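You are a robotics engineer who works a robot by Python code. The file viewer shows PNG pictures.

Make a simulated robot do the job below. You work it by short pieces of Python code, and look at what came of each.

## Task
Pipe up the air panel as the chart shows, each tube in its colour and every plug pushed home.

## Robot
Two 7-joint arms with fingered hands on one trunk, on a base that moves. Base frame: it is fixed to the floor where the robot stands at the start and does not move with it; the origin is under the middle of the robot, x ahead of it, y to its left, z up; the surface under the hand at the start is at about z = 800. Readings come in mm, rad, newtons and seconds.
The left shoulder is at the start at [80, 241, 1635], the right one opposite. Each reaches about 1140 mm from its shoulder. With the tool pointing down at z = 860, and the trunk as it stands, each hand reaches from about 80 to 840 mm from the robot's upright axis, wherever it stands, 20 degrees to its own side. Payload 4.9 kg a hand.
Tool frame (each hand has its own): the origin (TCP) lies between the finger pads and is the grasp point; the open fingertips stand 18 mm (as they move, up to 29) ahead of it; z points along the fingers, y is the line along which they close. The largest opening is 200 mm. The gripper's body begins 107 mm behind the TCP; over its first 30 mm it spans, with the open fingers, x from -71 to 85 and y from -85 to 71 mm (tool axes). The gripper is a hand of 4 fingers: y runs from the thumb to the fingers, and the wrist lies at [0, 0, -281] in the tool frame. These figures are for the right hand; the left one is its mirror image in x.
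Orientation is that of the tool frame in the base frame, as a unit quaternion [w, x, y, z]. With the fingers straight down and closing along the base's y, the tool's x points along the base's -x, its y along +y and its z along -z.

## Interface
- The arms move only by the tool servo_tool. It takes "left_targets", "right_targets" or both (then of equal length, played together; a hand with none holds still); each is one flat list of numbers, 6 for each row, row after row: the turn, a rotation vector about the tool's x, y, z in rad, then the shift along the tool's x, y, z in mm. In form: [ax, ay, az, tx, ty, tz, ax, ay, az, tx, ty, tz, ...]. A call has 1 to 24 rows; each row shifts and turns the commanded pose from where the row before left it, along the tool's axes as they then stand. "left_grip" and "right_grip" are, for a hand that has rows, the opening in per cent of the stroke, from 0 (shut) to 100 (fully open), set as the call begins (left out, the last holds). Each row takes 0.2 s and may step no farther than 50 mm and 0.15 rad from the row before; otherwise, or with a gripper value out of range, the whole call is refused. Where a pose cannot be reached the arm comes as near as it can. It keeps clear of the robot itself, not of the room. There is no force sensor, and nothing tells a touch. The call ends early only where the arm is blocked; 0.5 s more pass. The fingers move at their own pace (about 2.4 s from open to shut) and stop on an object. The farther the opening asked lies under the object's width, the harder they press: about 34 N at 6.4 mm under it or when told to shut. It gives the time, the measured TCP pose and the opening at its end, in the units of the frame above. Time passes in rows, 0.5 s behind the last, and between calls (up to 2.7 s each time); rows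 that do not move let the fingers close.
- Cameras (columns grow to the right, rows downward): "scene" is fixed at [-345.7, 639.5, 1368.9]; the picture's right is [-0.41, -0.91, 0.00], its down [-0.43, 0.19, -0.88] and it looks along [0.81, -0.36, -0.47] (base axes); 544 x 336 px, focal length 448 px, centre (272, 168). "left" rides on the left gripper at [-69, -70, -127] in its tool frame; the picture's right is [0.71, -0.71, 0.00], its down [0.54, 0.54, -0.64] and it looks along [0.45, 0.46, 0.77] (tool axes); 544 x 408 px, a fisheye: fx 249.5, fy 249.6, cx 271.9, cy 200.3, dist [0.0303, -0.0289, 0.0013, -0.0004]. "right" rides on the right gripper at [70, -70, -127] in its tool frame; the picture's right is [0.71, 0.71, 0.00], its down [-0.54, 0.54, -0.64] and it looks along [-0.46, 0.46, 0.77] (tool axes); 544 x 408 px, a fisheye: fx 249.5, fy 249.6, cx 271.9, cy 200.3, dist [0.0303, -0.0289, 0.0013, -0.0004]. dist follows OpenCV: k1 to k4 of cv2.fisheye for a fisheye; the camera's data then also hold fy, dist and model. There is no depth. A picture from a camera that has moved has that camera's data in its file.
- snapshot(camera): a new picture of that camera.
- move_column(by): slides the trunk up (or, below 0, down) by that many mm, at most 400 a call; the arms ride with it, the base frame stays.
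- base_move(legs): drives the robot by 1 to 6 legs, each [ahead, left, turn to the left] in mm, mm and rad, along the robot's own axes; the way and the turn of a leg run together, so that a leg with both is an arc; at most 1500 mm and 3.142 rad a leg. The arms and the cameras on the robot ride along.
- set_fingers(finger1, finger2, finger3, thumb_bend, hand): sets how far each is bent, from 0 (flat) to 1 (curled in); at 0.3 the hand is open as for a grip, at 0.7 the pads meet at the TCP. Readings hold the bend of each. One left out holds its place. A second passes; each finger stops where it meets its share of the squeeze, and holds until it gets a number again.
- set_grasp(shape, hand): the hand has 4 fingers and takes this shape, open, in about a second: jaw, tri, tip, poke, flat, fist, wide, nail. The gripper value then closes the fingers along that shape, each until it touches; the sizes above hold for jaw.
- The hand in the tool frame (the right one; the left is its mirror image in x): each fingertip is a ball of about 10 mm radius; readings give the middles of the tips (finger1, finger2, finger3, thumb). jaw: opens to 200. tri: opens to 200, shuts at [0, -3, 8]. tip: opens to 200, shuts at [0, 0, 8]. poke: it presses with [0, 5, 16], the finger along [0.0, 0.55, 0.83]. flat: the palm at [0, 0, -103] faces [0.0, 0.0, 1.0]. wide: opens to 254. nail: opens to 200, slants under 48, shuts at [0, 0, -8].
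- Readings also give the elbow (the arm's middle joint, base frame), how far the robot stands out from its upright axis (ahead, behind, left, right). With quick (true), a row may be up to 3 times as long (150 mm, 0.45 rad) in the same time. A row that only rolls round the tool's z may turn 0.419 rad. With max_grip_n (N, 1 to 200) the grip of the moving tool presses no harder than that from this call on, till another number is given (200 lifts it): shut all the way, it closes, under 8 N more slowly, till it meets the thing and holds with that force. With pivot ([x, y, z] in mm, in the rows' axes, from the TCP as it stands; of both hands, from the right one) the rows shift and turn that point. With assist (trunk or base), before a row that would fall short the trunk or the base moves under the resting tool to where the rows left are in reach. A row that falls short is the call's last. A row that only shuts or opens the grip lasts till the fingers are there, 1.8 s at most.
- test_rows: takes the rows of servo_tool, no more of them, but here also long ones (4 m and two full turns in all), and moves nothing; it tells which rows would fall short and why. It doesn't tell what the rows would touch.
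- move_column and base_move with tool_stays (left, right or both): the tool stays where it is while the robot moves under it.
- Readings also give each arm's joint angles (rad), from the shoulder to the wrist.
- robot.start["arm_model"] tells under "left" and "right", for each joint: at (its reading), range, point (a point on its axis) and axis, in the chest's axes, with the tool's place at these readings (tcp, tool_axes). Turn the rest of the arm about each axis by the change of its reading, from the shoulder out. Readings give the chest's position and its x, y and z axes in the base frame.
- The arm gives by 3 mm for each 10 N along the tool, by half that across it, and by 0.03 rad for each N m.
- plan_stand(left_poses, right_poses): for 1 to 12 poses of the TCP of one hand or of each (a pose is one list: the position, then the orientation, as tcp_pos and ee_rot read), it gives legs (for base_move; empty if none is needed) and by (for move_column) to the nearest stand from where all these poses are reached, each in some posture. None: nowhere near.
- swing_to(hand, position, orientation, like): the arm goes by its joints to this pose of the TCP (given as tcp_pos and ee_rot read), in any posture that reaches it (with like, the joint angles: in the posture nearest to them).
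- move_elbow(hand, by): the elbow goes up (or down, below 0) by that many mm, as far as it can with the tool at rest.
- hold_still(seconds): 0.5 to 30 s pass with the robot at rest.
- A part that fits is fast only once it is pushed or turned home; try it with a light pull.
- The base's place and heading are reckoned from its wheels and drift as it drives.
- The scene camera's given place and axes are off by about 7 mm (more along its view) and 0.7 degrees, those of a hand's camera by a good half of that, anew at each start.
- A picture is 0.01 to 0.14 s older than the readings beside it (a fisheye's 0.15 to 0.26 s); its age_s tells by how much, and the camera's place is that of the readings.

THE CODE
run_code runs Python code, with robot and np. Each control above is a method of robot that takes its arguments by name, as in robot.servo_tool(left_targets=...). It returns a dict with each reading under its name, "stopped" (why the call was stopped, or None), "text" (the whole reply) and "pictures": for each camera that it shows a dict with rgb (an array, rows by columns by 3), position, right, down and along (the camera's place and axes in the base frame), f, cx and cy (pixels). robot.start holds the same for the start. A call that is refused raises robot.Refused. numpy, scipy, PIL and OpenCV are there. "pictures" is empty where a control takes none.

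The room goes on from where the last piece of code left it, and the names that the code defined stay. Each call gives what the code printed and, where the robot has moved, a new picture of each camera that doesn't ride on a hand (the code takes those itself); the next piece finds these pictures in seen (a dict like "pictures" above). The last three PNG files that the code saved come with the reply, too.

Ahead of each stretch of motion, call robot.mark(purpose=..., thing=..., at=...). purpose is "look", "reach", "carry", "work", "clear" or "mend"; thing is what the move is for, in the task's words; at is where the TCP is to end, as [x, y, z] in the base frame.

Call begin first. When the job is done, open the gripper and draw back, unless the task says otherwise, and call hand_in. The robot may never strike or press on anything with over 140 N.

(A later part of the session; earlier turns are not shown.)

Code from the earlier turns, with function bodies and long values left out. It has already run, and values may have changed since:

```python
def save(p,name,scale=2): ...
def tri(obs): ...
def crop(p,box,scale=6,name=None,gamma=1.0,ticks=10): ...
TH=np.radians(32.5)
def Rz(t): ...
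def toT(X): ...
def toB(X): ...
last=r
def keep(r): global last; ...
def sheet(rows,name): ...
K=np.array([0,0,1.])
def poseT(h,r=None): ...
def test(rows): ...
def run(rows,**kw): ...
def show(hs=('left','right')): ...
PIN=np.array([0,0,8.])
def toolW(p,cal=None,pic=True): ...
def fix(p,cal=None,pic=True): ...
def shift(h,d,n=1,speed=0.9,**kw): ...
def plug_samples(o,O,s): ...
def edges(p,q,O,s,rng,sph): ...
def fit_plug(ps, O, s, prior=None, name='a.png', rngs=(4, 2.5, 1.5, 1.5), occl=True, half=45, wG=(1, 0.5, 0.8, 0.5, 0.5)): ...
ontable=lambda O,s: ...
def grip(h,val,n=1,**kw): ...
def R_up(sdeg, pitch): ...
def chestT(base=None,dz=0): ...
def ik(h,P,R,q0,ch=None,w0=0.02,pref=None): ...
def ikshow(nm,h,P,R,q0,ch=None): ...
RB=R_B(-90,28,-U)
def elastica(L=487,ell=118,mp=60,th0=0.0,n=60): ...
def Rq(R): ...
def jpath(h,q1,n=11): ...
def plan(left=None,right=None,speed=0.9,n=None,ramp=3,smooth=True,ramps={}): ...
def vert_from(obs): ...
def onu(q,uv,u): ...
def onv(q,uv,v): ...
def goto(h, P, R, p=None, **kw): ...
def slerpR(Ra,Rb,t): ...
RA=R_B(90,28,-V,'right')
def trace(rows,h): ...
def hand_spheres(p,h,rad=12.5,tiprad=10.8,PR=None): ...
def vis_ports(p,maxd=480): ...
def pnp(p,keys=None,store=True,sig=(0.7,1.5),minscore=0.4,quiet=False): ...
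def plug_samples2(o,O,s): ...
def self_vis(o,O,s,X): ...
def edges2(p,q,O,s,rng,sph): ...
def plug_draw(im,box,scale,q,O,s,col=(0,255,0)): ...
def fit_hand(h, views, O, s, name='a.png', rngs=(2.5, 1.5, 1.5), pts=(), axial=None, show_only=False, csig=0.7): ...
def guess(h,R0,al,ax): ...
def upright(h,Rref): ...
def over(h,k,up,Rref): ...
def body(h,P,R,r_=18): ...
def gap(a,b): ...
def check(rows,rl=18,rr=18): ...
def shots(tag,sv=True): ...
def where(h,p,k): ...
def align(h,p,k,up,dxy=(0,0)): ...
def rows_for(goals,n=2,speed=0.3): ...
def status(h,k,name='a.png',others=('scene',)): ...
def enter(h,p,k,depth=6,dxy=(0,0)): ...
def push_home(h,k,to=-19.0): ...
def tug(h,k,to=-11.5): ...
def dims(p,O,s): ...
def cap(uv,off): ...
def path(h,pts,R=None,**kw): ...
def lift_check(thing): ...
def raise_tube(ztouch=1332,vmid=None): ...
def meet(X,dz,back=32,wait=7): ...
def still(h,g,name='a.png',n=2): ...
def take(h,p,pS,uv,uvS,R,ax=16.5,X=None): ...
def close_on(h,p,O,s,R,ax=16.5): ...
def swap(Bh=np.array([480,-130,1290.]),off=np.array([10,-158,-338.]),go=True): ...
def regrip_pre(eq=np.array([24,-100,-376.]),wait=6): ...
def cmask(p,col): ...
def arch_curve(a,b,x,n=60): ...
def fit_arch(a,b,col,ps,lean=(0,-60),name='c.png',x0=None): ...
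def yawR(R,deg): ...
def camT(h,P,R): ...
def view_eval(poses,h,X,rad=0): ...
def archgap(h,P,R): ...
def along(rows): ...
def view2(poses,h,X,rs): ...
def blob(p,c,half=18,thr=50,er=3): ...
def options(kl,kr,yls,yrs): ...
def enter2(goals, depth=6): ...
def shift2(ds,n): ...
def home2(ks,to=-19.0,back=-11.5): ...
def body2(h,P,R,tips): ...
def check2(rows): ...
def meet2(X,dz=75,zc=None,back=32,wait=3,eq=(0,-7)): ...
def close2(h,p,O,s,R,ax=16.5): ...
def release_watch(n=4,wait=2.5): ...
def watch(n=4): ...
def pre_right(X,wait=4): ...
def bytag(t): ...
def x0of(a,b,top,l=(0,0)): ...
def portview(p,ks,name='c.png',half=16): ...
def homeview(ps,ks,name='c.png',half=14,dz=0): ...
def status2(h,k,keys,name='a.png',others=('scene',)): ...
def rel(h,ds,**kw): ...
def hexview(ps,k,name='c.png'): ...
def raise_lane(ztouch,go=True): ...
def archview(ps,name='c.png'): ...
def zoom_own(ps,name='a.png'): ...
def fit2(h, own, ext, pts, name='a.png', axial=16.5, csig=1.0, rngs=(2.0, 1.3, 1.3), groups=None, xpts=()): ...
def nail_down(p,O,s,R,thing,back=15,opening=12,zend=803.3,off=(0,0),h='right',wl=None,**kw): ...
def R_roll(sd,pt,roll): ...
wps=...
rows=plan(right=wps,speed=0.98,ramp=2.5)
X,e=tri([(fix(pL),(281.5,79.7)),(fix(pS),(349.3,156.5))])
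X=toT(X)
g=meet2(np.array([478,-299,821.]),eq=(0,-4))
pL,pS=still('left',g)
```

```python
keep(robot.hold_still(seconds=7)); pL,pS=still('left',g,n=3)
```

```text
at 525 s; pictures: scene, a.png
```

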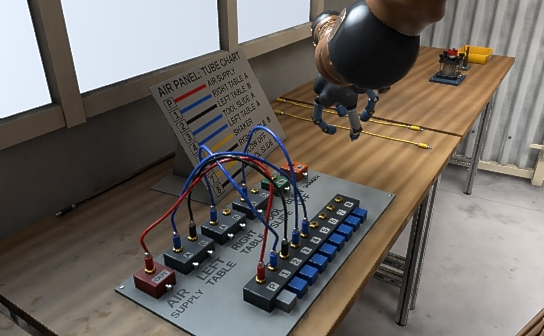

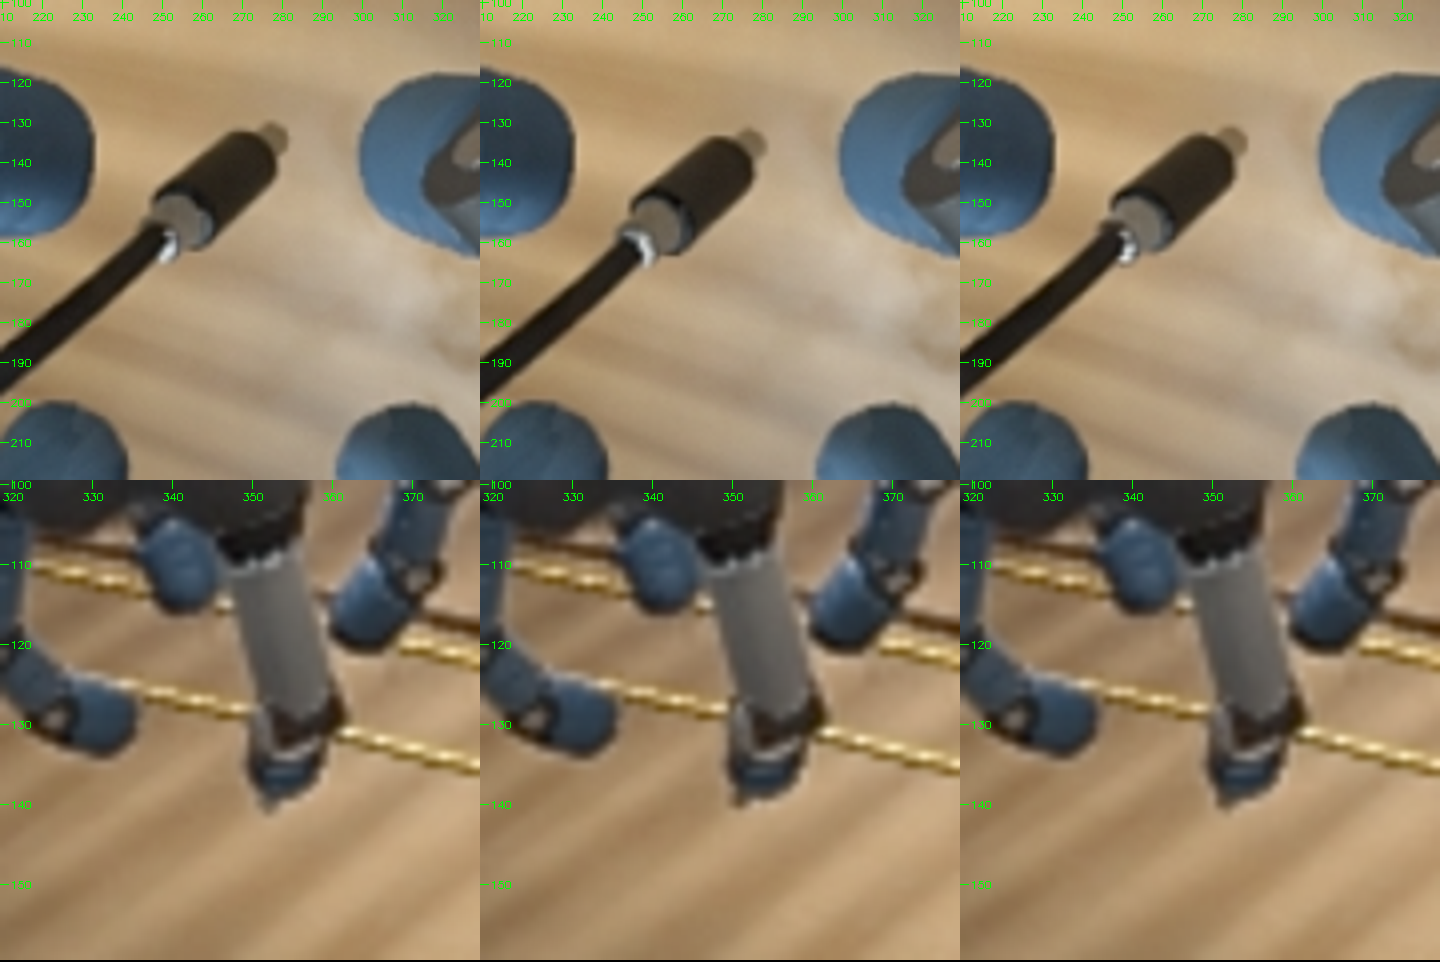

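```python
Xt,e=tri([(fix(pL),(277.2,135)),(fix(pS),(351.6,139.8))]); Xt=toT(Xt); print(Xt.round(1),e)
O,s=fit_plug([pL],Xt+13*K,-K,lambda O,s:np.r_[(s+K)/0.1,(O[2]-Xt[2]-13)/0.7],half=30,rngs=(3,2,1.5,1.5))
p=close2('left',pL,O,s,RB)
rows,PA1=swap()
```

```text
[ 470.3 -303.8  871.5] [array([-0. ,  0.3]), array([0.1, 0. ])]
plug O [ 469.56 -303.01  884.18] s [ 0.016 -0.035 -0.999] sd [0.43 0.41 0.72] [1.1 0.6] n [33] cost 2.8
left width 7.5 [[-13.3, 0.1, 7.8], [-0.1, 17.1, 8.3], [14.9, 0.5, 7.9], [-0.5, -12.3, 7.6]]
dist [482, 450, 414, 377, 326, 284, 282, 309, 327, 355, 373] gap [157, 193, 234, 241, 213, 196, 187, 207, 207, 214, 216]
21 rows; every row is in reach
left fingertips at the last pose, as now bent (base frame): [[470.0, 135.0, 1289.0], [488.0, 145.0, 1289.0], [477.0, 160.0, 1280.0], [463.0, 148.0, 1282.0]]
right fingertips at the last pose, as now bent (base frame): [[537.0, -84.0, 909.0], [557.0, 17.0, 964.0], [596.0, 125.0, 984.0], [582.0, 13.0, 955.0]]
at 529 s; pictures: scene, a.png, b.png
```

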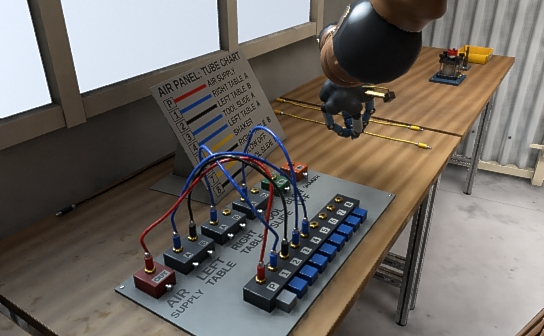

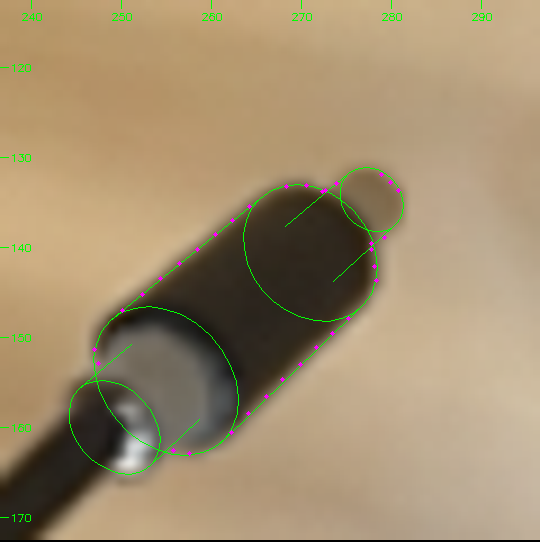

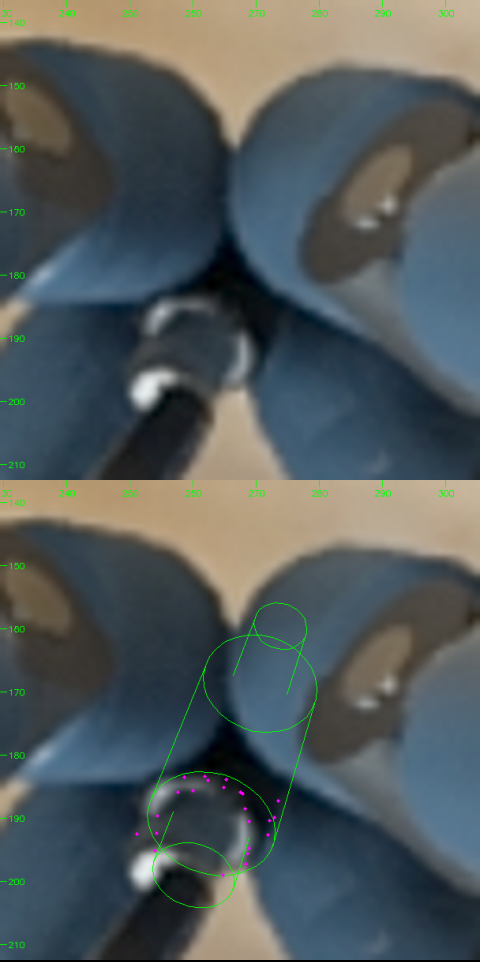

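```python
robot.mark(purpose="carry",thing="black tube for port 6",at=toB([480,-130,1290]).round().tolist())
r=run(rows); print(last['left_gripper_width'],last['left_fingertips']); W=release_watch()
```

```text
7.9 [[-12.2, -0.2, 6.7], [0.2, 15.6, 8.4], [14.1, 1.1, 7.7], [0.3, -10.2, 7.4]]
at 544 s; pictures: scene, a.png
```

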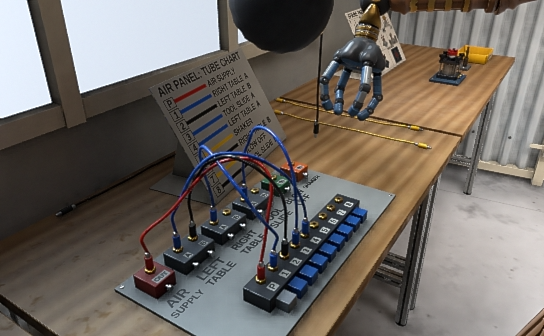

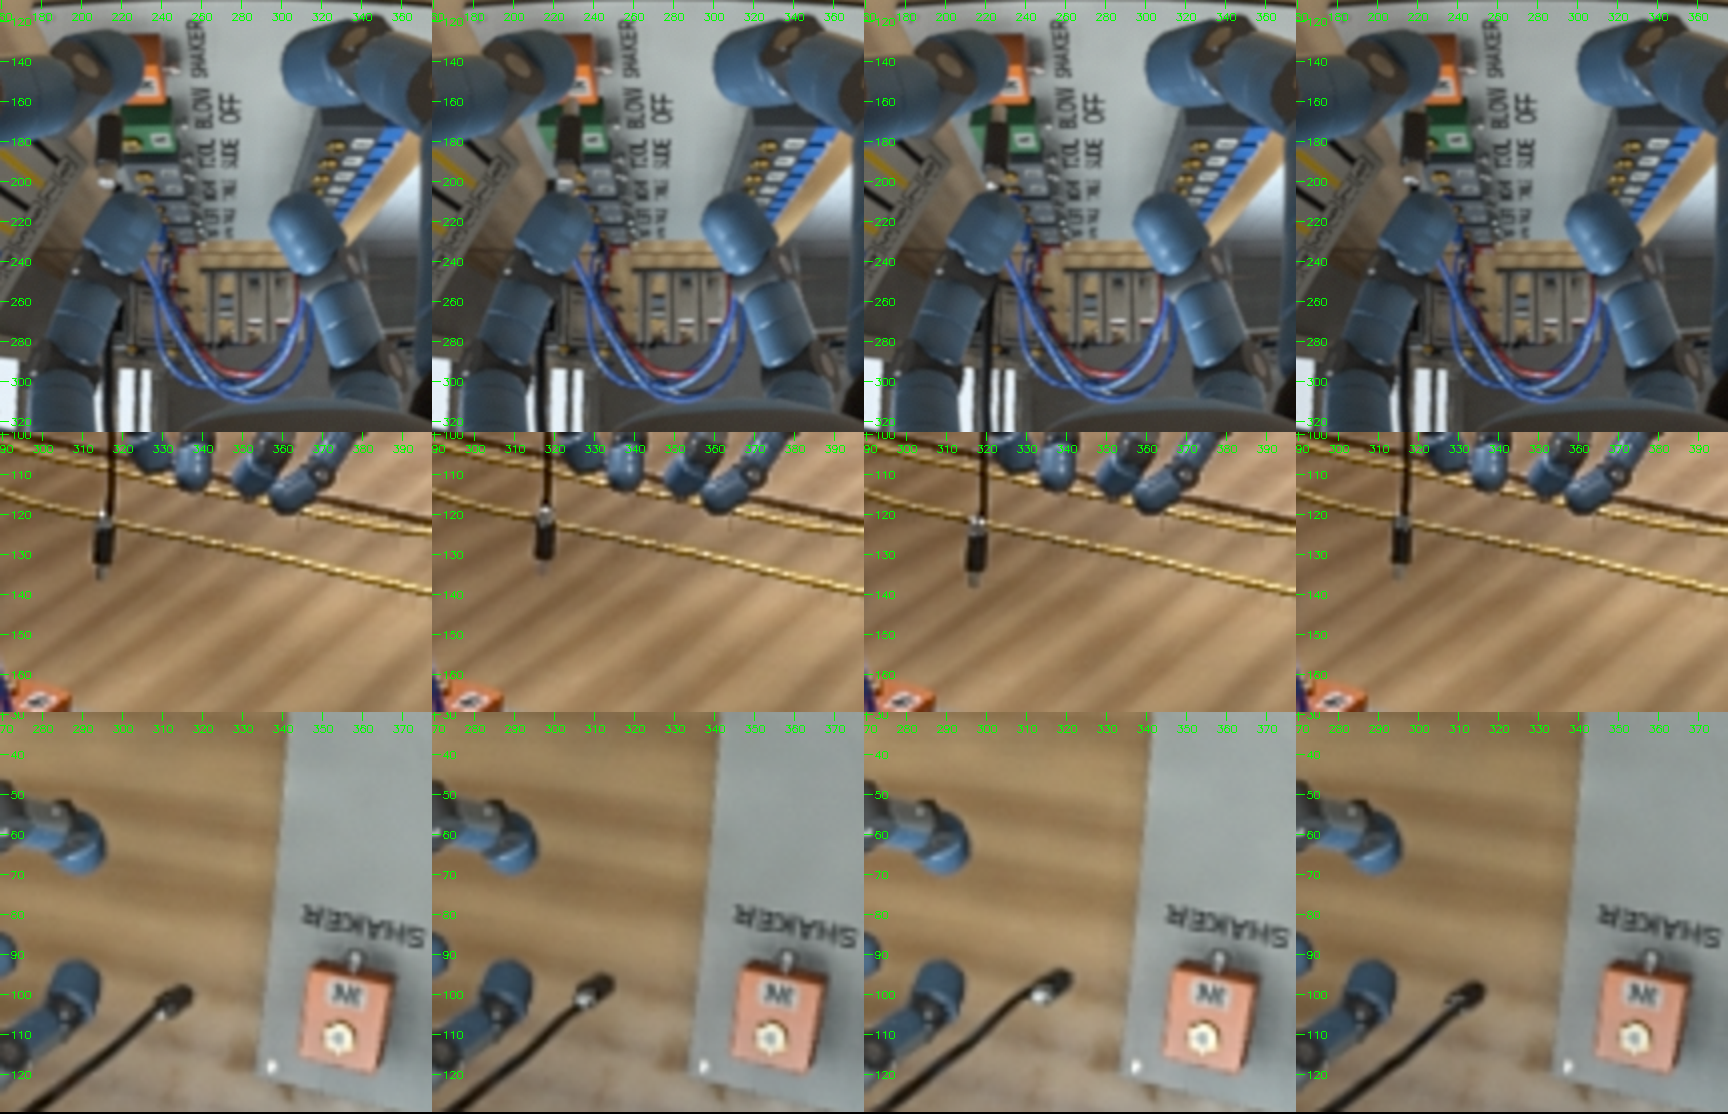

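```python
a,b,c=W[0]
X,e=tri([(fix(a),(221,180)),(fix(b),(316.5,127.7)),(fix(c),(313,99))]); X=toT(X); print(X.round(1),e,(X-poseT('left')[0]).round())
g=pre_right(X); pR,pS=still('right',g)
```

```text
[ 535.5 -225.   920.2] [array([ 0.5, -0.7]), array([ 0.3, -0.3]), array([0.3, 0.6])] [  58.  -97. -372.]
at 551 s; pictures: scene, a.png
```

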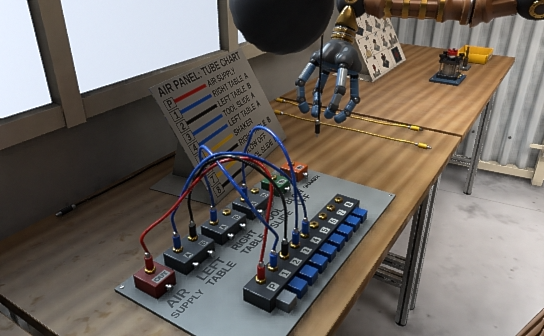

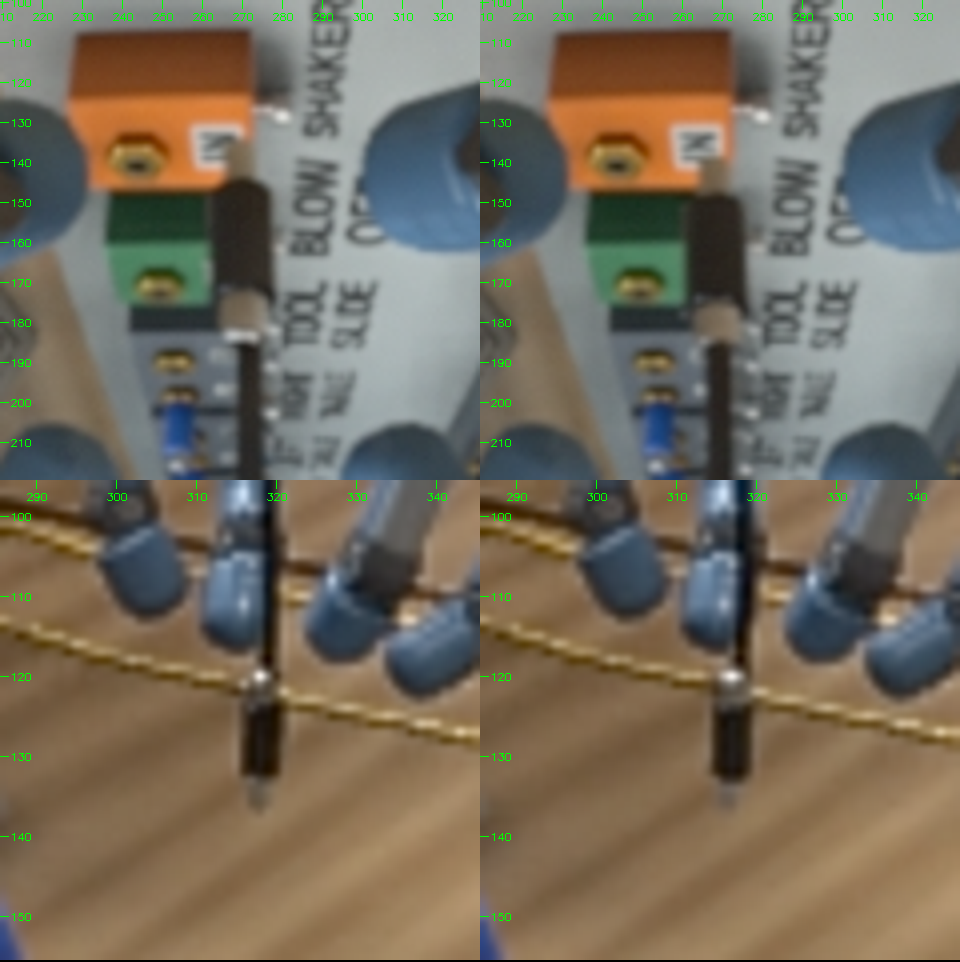

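```python
X,e=tri([(fix(pR),(269,161)),(fix(pS),(317.4,127.7))]); X=toT(X); print(X.round(1),e)
p=close2('right',pR,X-13*K,-K,RA)
cl=bytag('clear bl2'); pL,pR,pS=shots('both held bk2',sv=False); ps=[cl[0],pS,W[0][0],pL]
fit_arch('3','TA','blue',ps,x0=x0of('3','TA',290,(0,-20)),name=None)
fit_arch('1','RA','blue',ps,x0=x0of('1','RA',290,(0,20)),name=None)
archview(ps)
options('RB','6',(-80,-90),(-50,-65,-80))
```

```text
[ 533.2 -223.7  920.5] [array([-0.1,  0. ]), array([0., 0.])]
right width 0.0 [[7.8, 0.3, 9.2], [-0.1, 11.2, 8.7], [-8.2, 0.8, 9.4], [1.0, -8.3, 9.3]]
right O [-0.07 -1.31 25.36] s [ 0.043 -0.141  0.989] tilt 8.5 tip [ 0.49 -3.14 38.22] sd tip [0.52 0.53 0.86] sd ang [0.7 0.7] axial 16.4 off [0.6 0.4 0. ] n [24]
[[388, 132, 880], [390, 128, 953], [414, 126, 1033], [456, 134, 1057], [494, 148, 1041], [510, 160, 1021], [506, 160, 1020], [496, 142, 1033], [506, 107, 1027], [542, 69, 967]]
[[388, 208, 880], [392, 210, 920], [405, 207, 974], [429, 197, 1023], [461, 184, 1055], [495, 173, 1067], [527, 167, 1057], [551, 164, 1026], [564, 163, 981], [566, 160, 926]]
-80 -50 L sees R (314, 7, [114, 199]) R sees L (355, 5, [243, 276]) gap 99 [51, -15, 42, 39, 4] [126, 131, 110, 36, 57]
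-80 -65 L sees R (314, 7, [114, 199]) R sees L (357, 8, [280, 274]) gap 102 [51, -15, 42, 39, 4] [125, 130, 112, 38, 56]
-80 -80 L sees R (314, 7, [114, 199]) R sees L (354, -4, [317, 268]) gap 104 [51, -15, 42, 39, 4] [122, 128, 116, 43, 54]
-90 -50 L sees R (322, -2, [131, 221]) R sees L (355, 5, [243, 276]) gap 98 [66, -11, 56, 54, -1] [126, 131, 110, 36, 57]
-90 -65 L sees R (322, -2, [131, 221]) R sees L (357, 7, [280, 274]) gap 100 [66, -11, 56, 54, -1] [125, 130, 112, 38, 56]
-90 -80 L sees R (322, -2, [131, 221]) R sees L (354, -4, [317, 268]) gap 102 [66, -11, 56, 54, -1] [122, 128, 116, 43, 54]
at 554 s; pictures: scene, b.png, c.png
```

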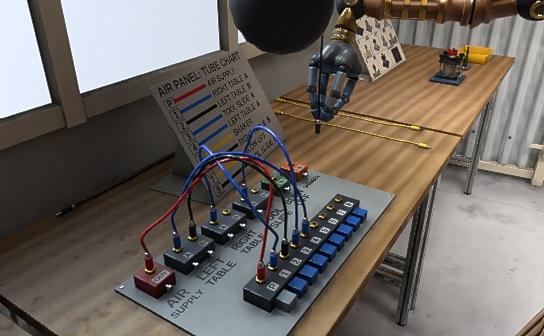

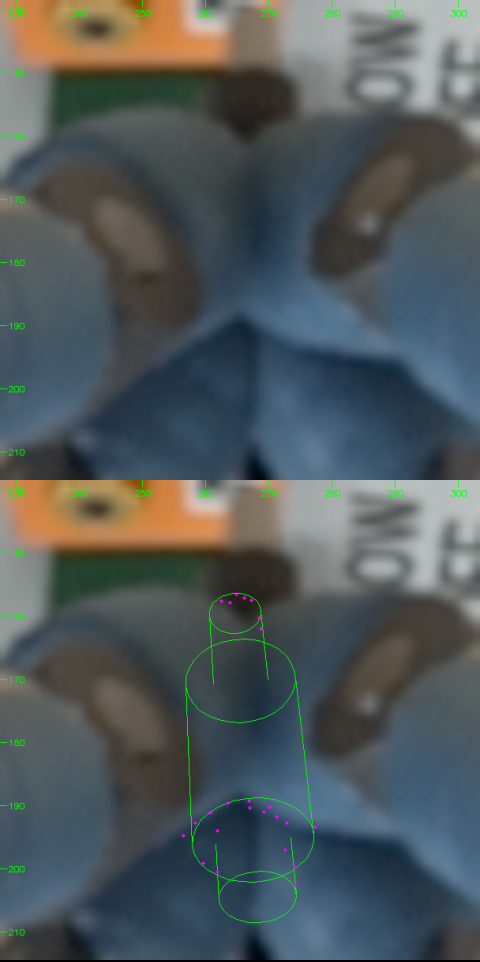

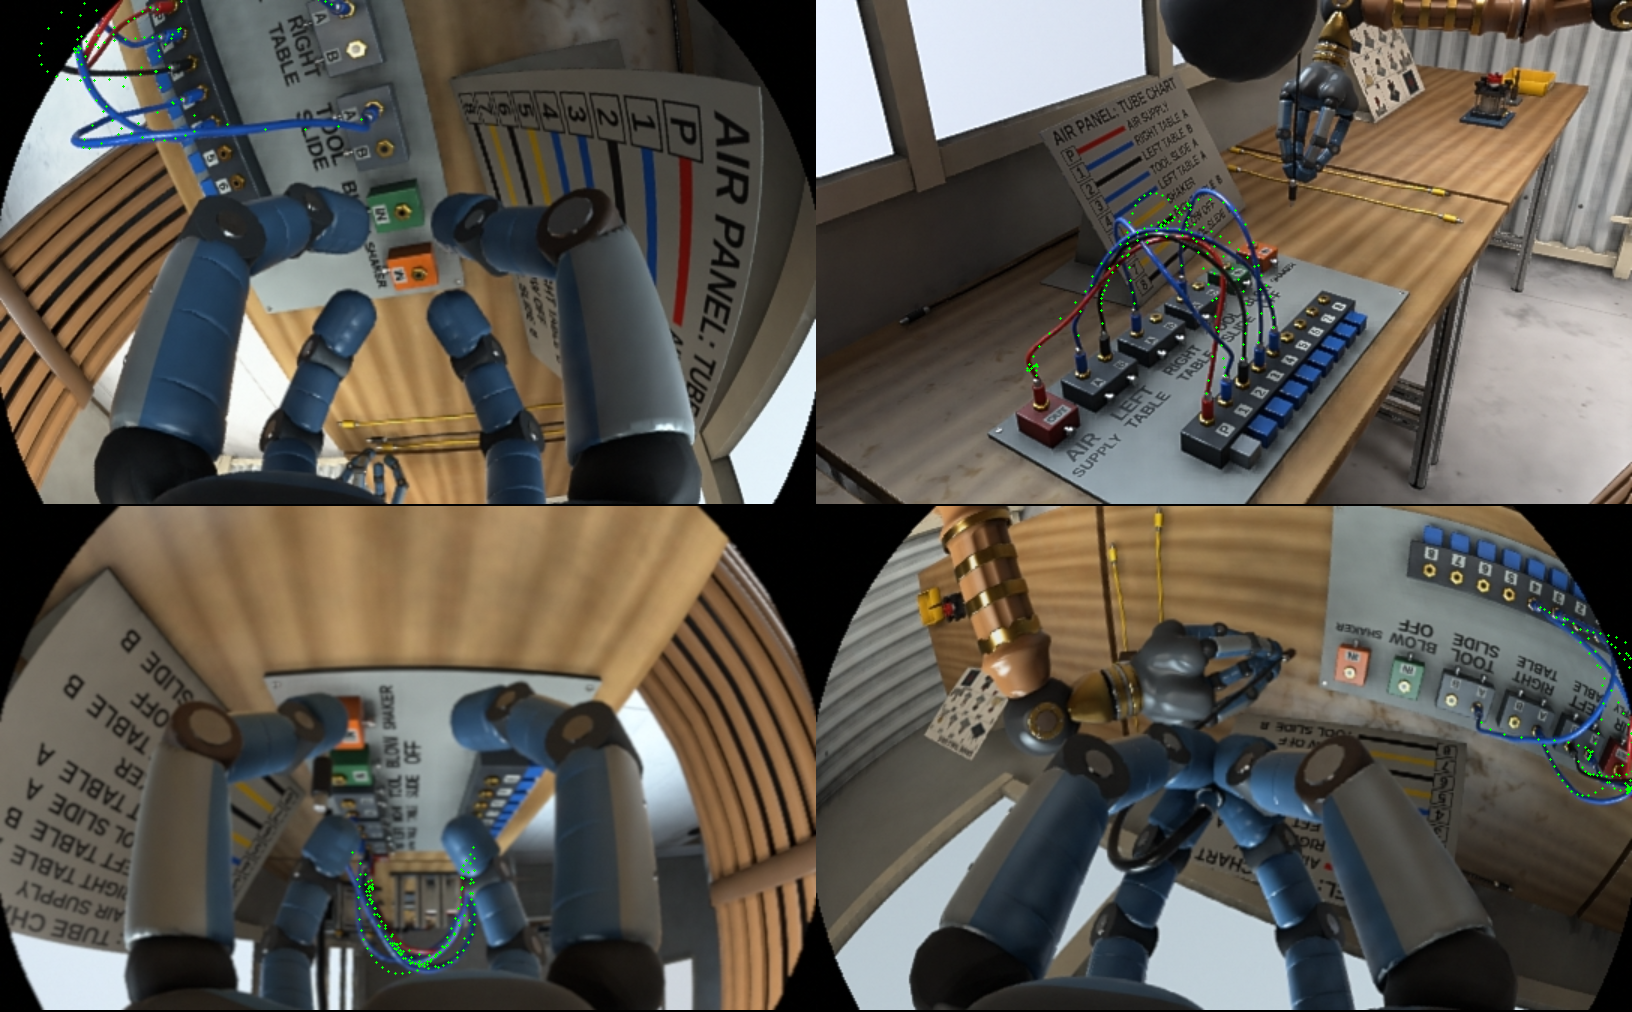

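```python
show(); pL,pR,pS=shots('missed',sv=False); save(pR,'right.png')
sheet([[crop(pS,(280,20,380,150),7,None,0.8),crop(pL,(200,60,340,190),7,None,0.8)]],'a.png')
print(X, X+3.5*K-RA@PIN)
```

```text
left [ 478.1 -128.  1291.9] z [ 0.005 -0.472 -0.882] x [ 0.707  0.626 -0.33 ] q [0.489, 0.698, -1.152, 2.126, 1.031, -1.782, 0.463] elb [ 310.  303. 1302.] [0.7, 0.68, 0.69, 0.69] [[-12.2, -0.2, 6.7], [0.2, 15.6, 8.4], [14.1, 1.1, 7.7], [0.3, -10.2, 7.4]]
right [ 534.7 -247.4  955.2] z [-0.001  0.472 -0.881] x [-0.707 -0.624 -0.333] q [-1.843, -0.492, 1.564, 1.576, 0.965, -1.435, -2.101] elb [ 128. -477. 1242.] [0.7, 0.69, 0.7, 0.7] [[7.8, 0.3, 9.2], [-0.1, 11.2, 8.7], [-8.2, 0.8, 9.4], [1.0, -8.3, 9.3]]
t 554.2 base [-49.8 -48.4] 0.0108 chest z 1634.1
[ 533.15272383 -223.71405781  920.49126395] [ 533.15272383 -227.46983031  931.05484469]
at 554 s; pictures: right.png, a.png
```

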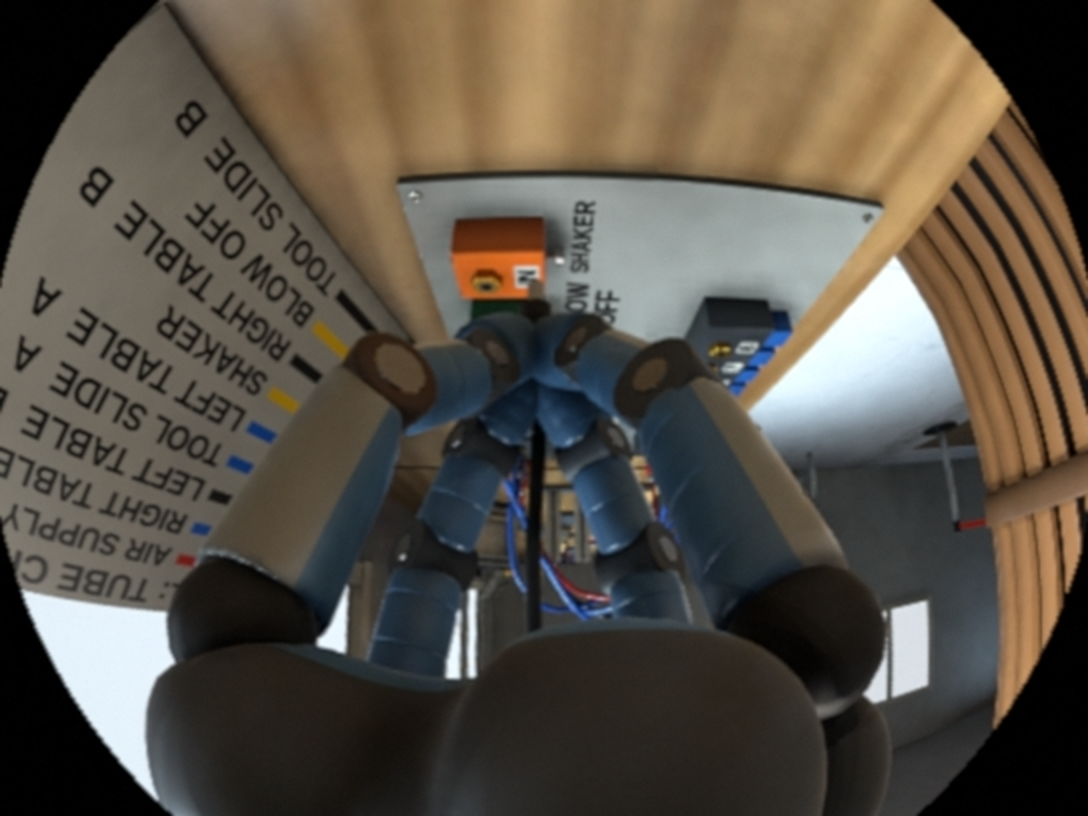

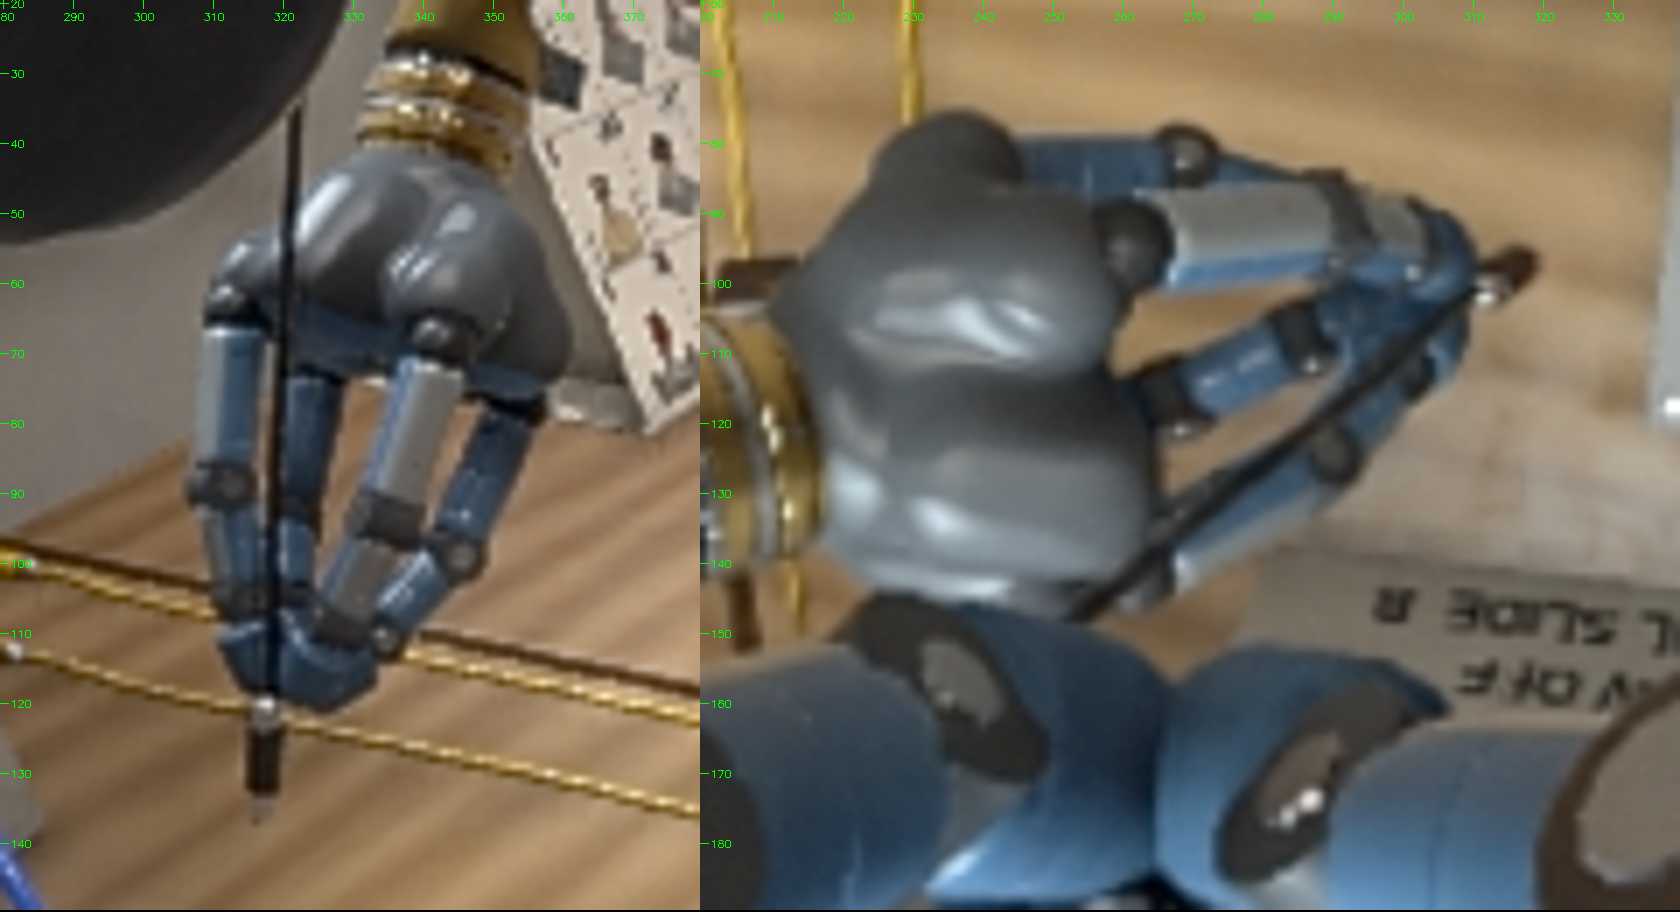

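```python
print(last['text'])
P,R=poseT('right'); Pg=X+3.5*K-RA@PIN
rows=plan(right=[(Pg,RA)],speed=0.3); test(rows)
rows=plan(right=[(np.array([450,-100,950.]),yawR(RA,-30)),(np.array([388,18,902.]),yawR(RA,-60))],speed=0.9); test(rows)
```

```text
time: 554.2
left_tcp_pos: [472.0, 148.9, 1291.9]
left_ee_rot: [0.242, 0.756, 0.608, -0.024]
left_gripper_width: 7.9
left_shape: jaw
left_bend: [0.7, 0.68, 0.69, 0.69]
left_fingertips: [[-12.2, -0.2, 6.7], [0.2, 15.6, 8.4], [14.1, 1.1, 7.7], [0.3, -10.2, 7.4]]
left_joint angles: [0.489, 0.698, -1.152, 2.126, 1.031, -1.782, 0.463]
left_elbow: [98.7, 422.2, 1301.6]
right_tcp_pos: [583.9, 78.7, 955.2]
right_ee_rot: [0.026, -0.607, 0.756, 0.242]
right_gripper_width: 0.0
right_shape: jaw
right_bend: [0.7, 0.69, 0.7, 0.7]
right_fingertips: [[7.8, 0.3, 9.2], [-0.1, 11.2, 8.7], [-8.2, 0.8, 9.4], [1.0, -8.3, 9.3]]
right_joint angles: [-1.843, -0.492, 1.564, 1.576, 0.965, -1.435, -2.101]
right_elbow: [364.5, -333.4, 1242.0]
right joints allow a turn about the tool's z of: [5.061, -0.873]
trunk travel left (down, up): [-653.0, 187.0]
robot x, y, heading: [-16.0, -67.6, 0.578]
stands out: [657.0, 300.0, 430.0, 519.0]
chest position: [-13.1, -64.3, 1634.1]
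chest axes: [[0.8397, 0.543, -0.0038], [-0.543, 0.8397, 0.0009], [0.0037, 0.0013, 1.0]]
4 rows; right hand would fall short: row 3 (row 3: joint 1 at its end (1 is at the shoulder); short by 12.0 mm and 0.0 rad; another posture of the arm reaches the last pose; with assist the robot looks for a place from which the rows are in reach)
right fingertips at the last pose, as now bent (base frame): [[566.0, 90.0, 920.0], [558.0, 99.0, 925.0], [570.0, 104.0, 925.0], [577.0, 96.0, 919.0]]
11 rows; every row is in reach
right fingertips at the last pose, as now bent (base frame): [[311.0, 226.0, 890.0], [315.0, 237.0, 896.0], [326.0, 230.0, 896.0], [322.0, 219.0, 890.0]]
at 554 s; pictures: scene
```

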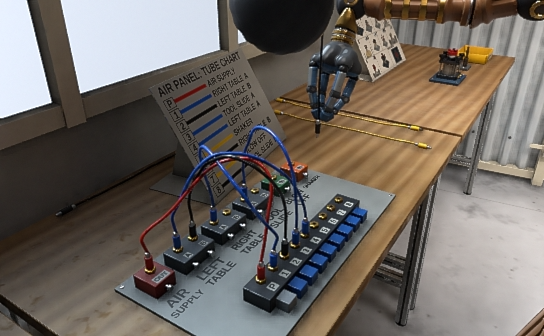

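```python
robot.mark(purpose="mend",thing="the black tube's second plug",at=toB(Pg).round().tolist())
r=keep(robot.move_elbow(hand='right',by=70)); print(r['text'][:200]); show(('right',))
grip('right',32); keep(robot.hold_still(seconds=1.5))
test(plan(right=[(Pg,RA)],speed=0.3))
pR,pS=still('right',X)
```

```text
time: 554.8
left_tcp_pos: [472.2, 148.8, 1291.9]
left_ee_rot: [0.242, 0.756, 0.608, -0.024]
left_gripper_width: 7.9
left_shape: jaw
left_bend: [0.7, 0.68, 0.69, 0.69]
left_fingertips: [[-12.2, -0.2, 6
right [ 534.2 -247.4  954.9] z [-0.001  0.472 -0.881] x [-0.707 -0.624 -0.333] q [-1.843, -0.511, 1.545, 1.578, 0.981, -1.421, -2.089] elb [ 127. -482. 1243.] [0.7, 0.69, 0.7, 0.7] [[7.8, 0.3, 9.2], [-0.1, 11.2, 8.7], [-8.2, 0.8, 9.4], [0.3, -9.1, 7.8]]
t 554.8 base [-49.8 -48.4] 0.0108 chest z 1633.7
4 rows; right hand would fall short: row 2, 3 (row 2: joint 1 at its end (1 is at the shoulder); short by 6.0 mm and 0.0 rad; another posture of the arm reaches the last pose; with assist the robot looks for a place from which the rows are in reach)
right fingertips at the last pose, as now bent (base frame): [[558.0, 59.0, 909.0], [530.0, 103.0, 937.0], [580.0, 135.0, 937.0], [608.0, 90.0, 909.0]]
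at 558 s; pictures: scene, a.png
```

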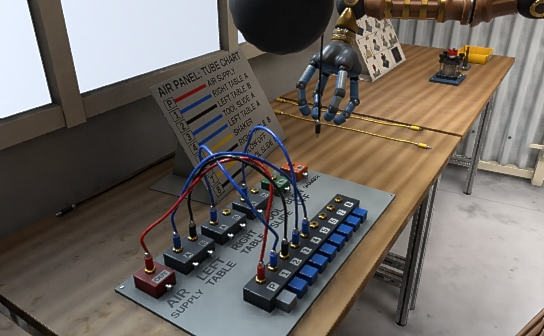

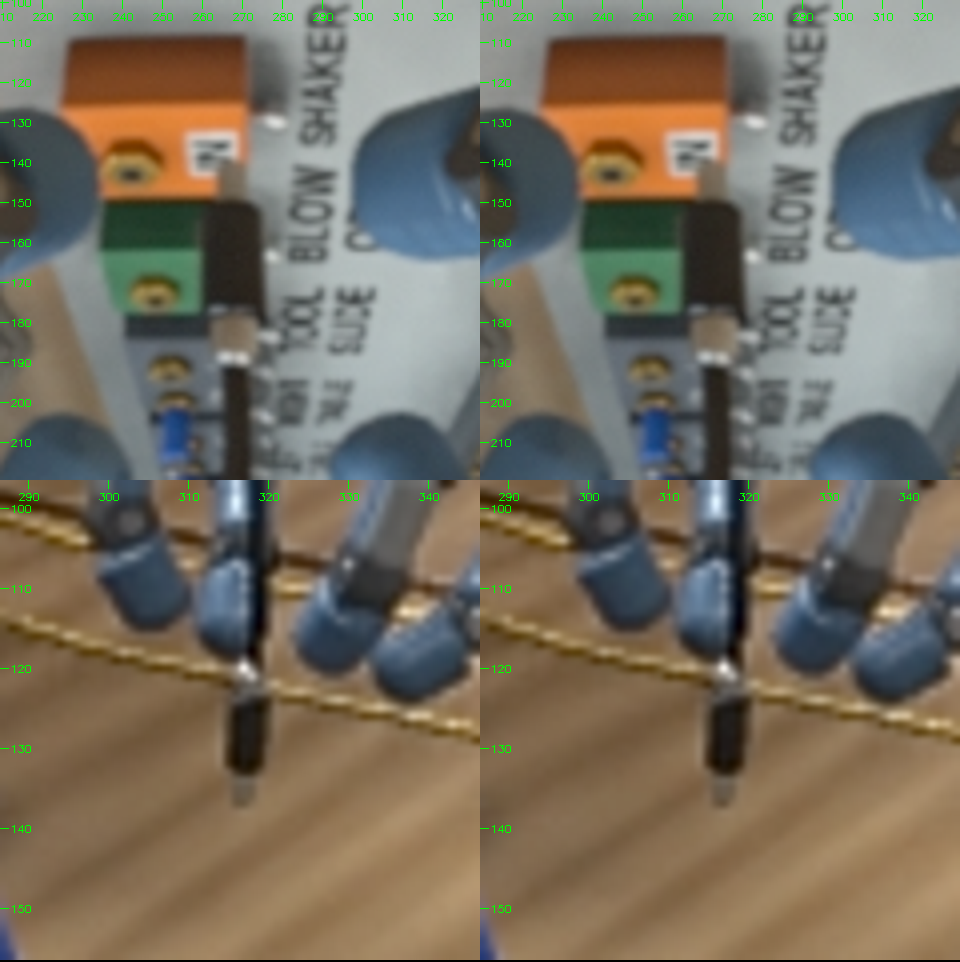

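```python
show()
```

```text
left [ 478.1 -128.  1291.9] z [ 0.005 -0.472 -0.882] x [ 0.707  0.626 -0.33 ] q [0.489, 0.698, -1.15, 2.126, 1.033, -1.782, 0.464] elb [ 309.  306. 1303.] [0.7, 0.68, 0.69, 0.69] [[-12.2, -0.2, 6.7], [0.2, 15.6, 8.4], [14.1, 1.1, 7.7], [0.3, -10.2, 7.4]]
right [ 534.3 -247.3  954.9] z [-0.001  0.472 -0.881] x [-0.707 -0.624 -0.333] q [-1.841, -0.51, 1.545, 1.578, 0.981, -1.419, -2.089] elb [ 127. -482. 1243.] [0.57, 0.57, 0.57, 0.57] [[42.1, -0.3, 8.1], [0.0, 41.6, 8.3], [-41.7, 0.7, 8.0], [0.2, -42.7, 7.7]]
t 558.0 base [-49.8 -48.4] 0.0108 chest z 1633.7
at 558 s; pictures: none, as the robot has not moved
```

```python
pL,pR,pS=shots('resume')
```

```text
at 558 s; pictures: left.png, right.png, scene.png
```

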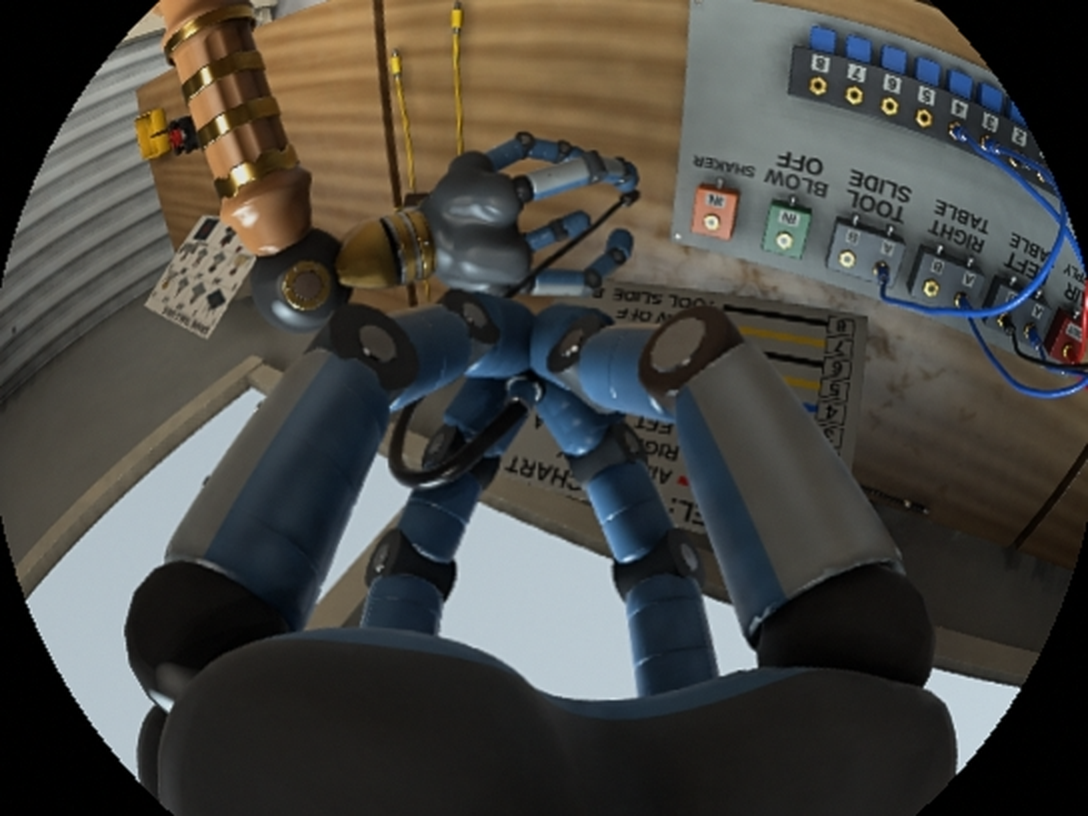

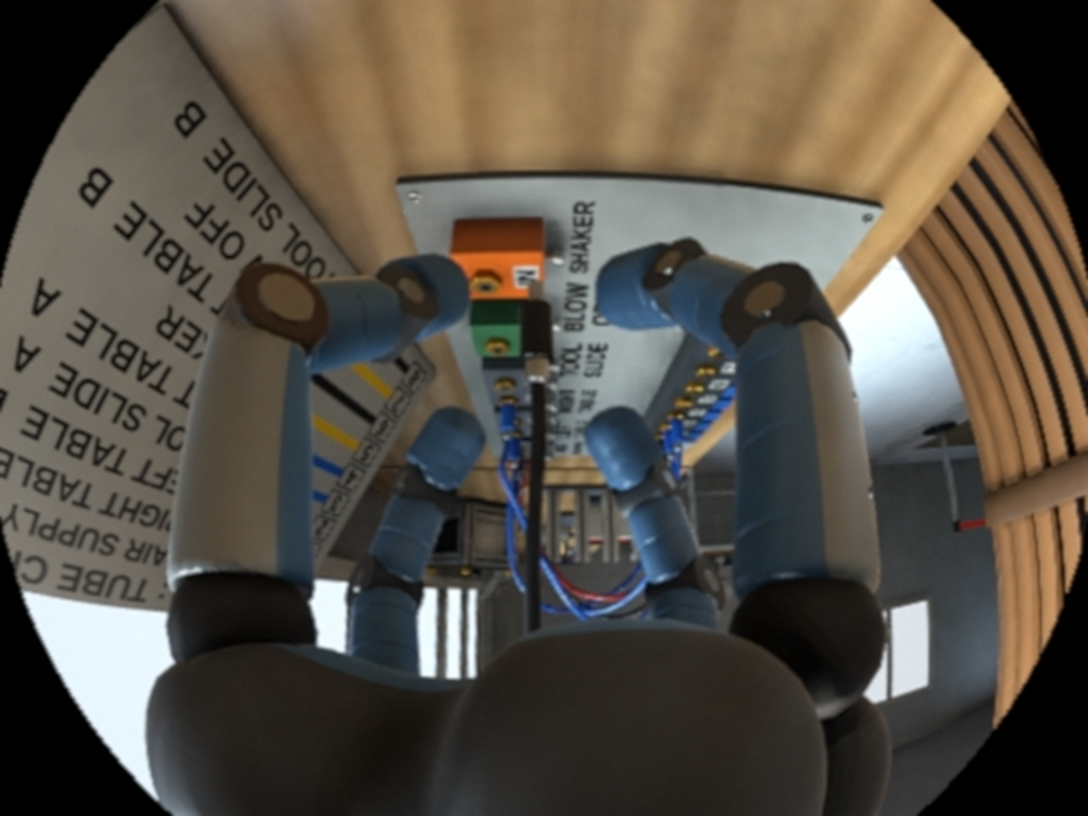

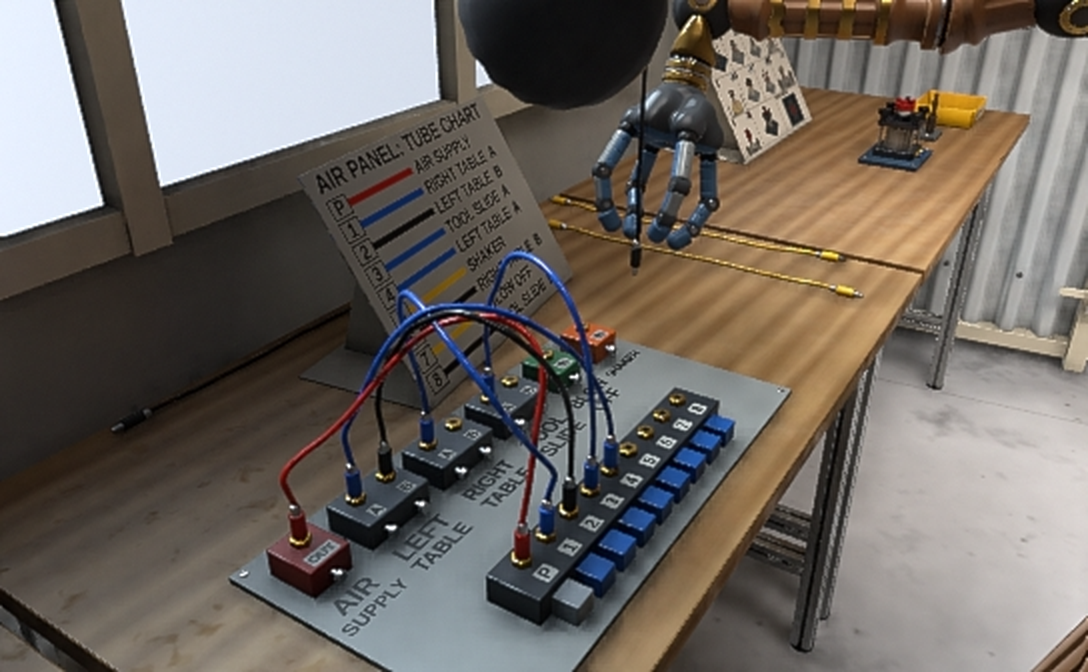

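```python
X,e=tri([(fix(pR),(268.0,164.0)),(fix(pS),(317.2,128.3))]); X=toT(X); print(X.round(1),e)
Pw,Rw=toolW(pR); Pr,Rr=toT(Pw),Rz(-TH)@Rw
g=Pr+Rr@PIN; d=g-3.5*K-X; print(d.round(1))
Pl,_=poseT('left')
robot.mark(purpose="carry",thing="black tube's second plug into the right hand",at=toB(Pl+d).round().tolist())
r=shift('left',d,n=6); keep(robot.hold_still(seconds=2.0))
pR,pS=still('right',g); show()
```

```text
[ 533.2 -222.8  919.1] [array([-0.1,  0. ]), array([0., 0.])]
[  0.5 -20.8  25.4]
left [ 478.3 -147.8 1316.6] z [ 0.009 -0.473 -0.881] x [ 0.707  0.626 -0.329] q [0.445, 0.81, -1.169, 2.114, 1.101, -1.733, 0.56] elb [ 346.  310. 1337.] [0.7, 0.68, 0.69, 0.69] [[-12.2, -0.2, 6.7], [0.2, 15.6, 8.4], [14.2, 0.0, 7.7], [0.3, -10.2, 7.4]]
right [ 534.3 -247.3  954.9] z [-0.001  0.472 -0.881] x [-0.707 -0.624 -0.333] q [-1.841, -0.511, 1.545, 1.58, 0.983, -1.421, -2.089] elb [ 129. -483. 1242.] [0.57, 0.57, 0.57, 0.57] [[42.1, -0.3, 8.1], [0.0, 41.6, 8.3], [-41.7, 0.7, 8.0], [0.2, -42.7, 7.7]]
t 562.2 base [-49.8 -48.4] 0.0108 chest z 1633.5
at 562 s; pictures: scene, a.png
```

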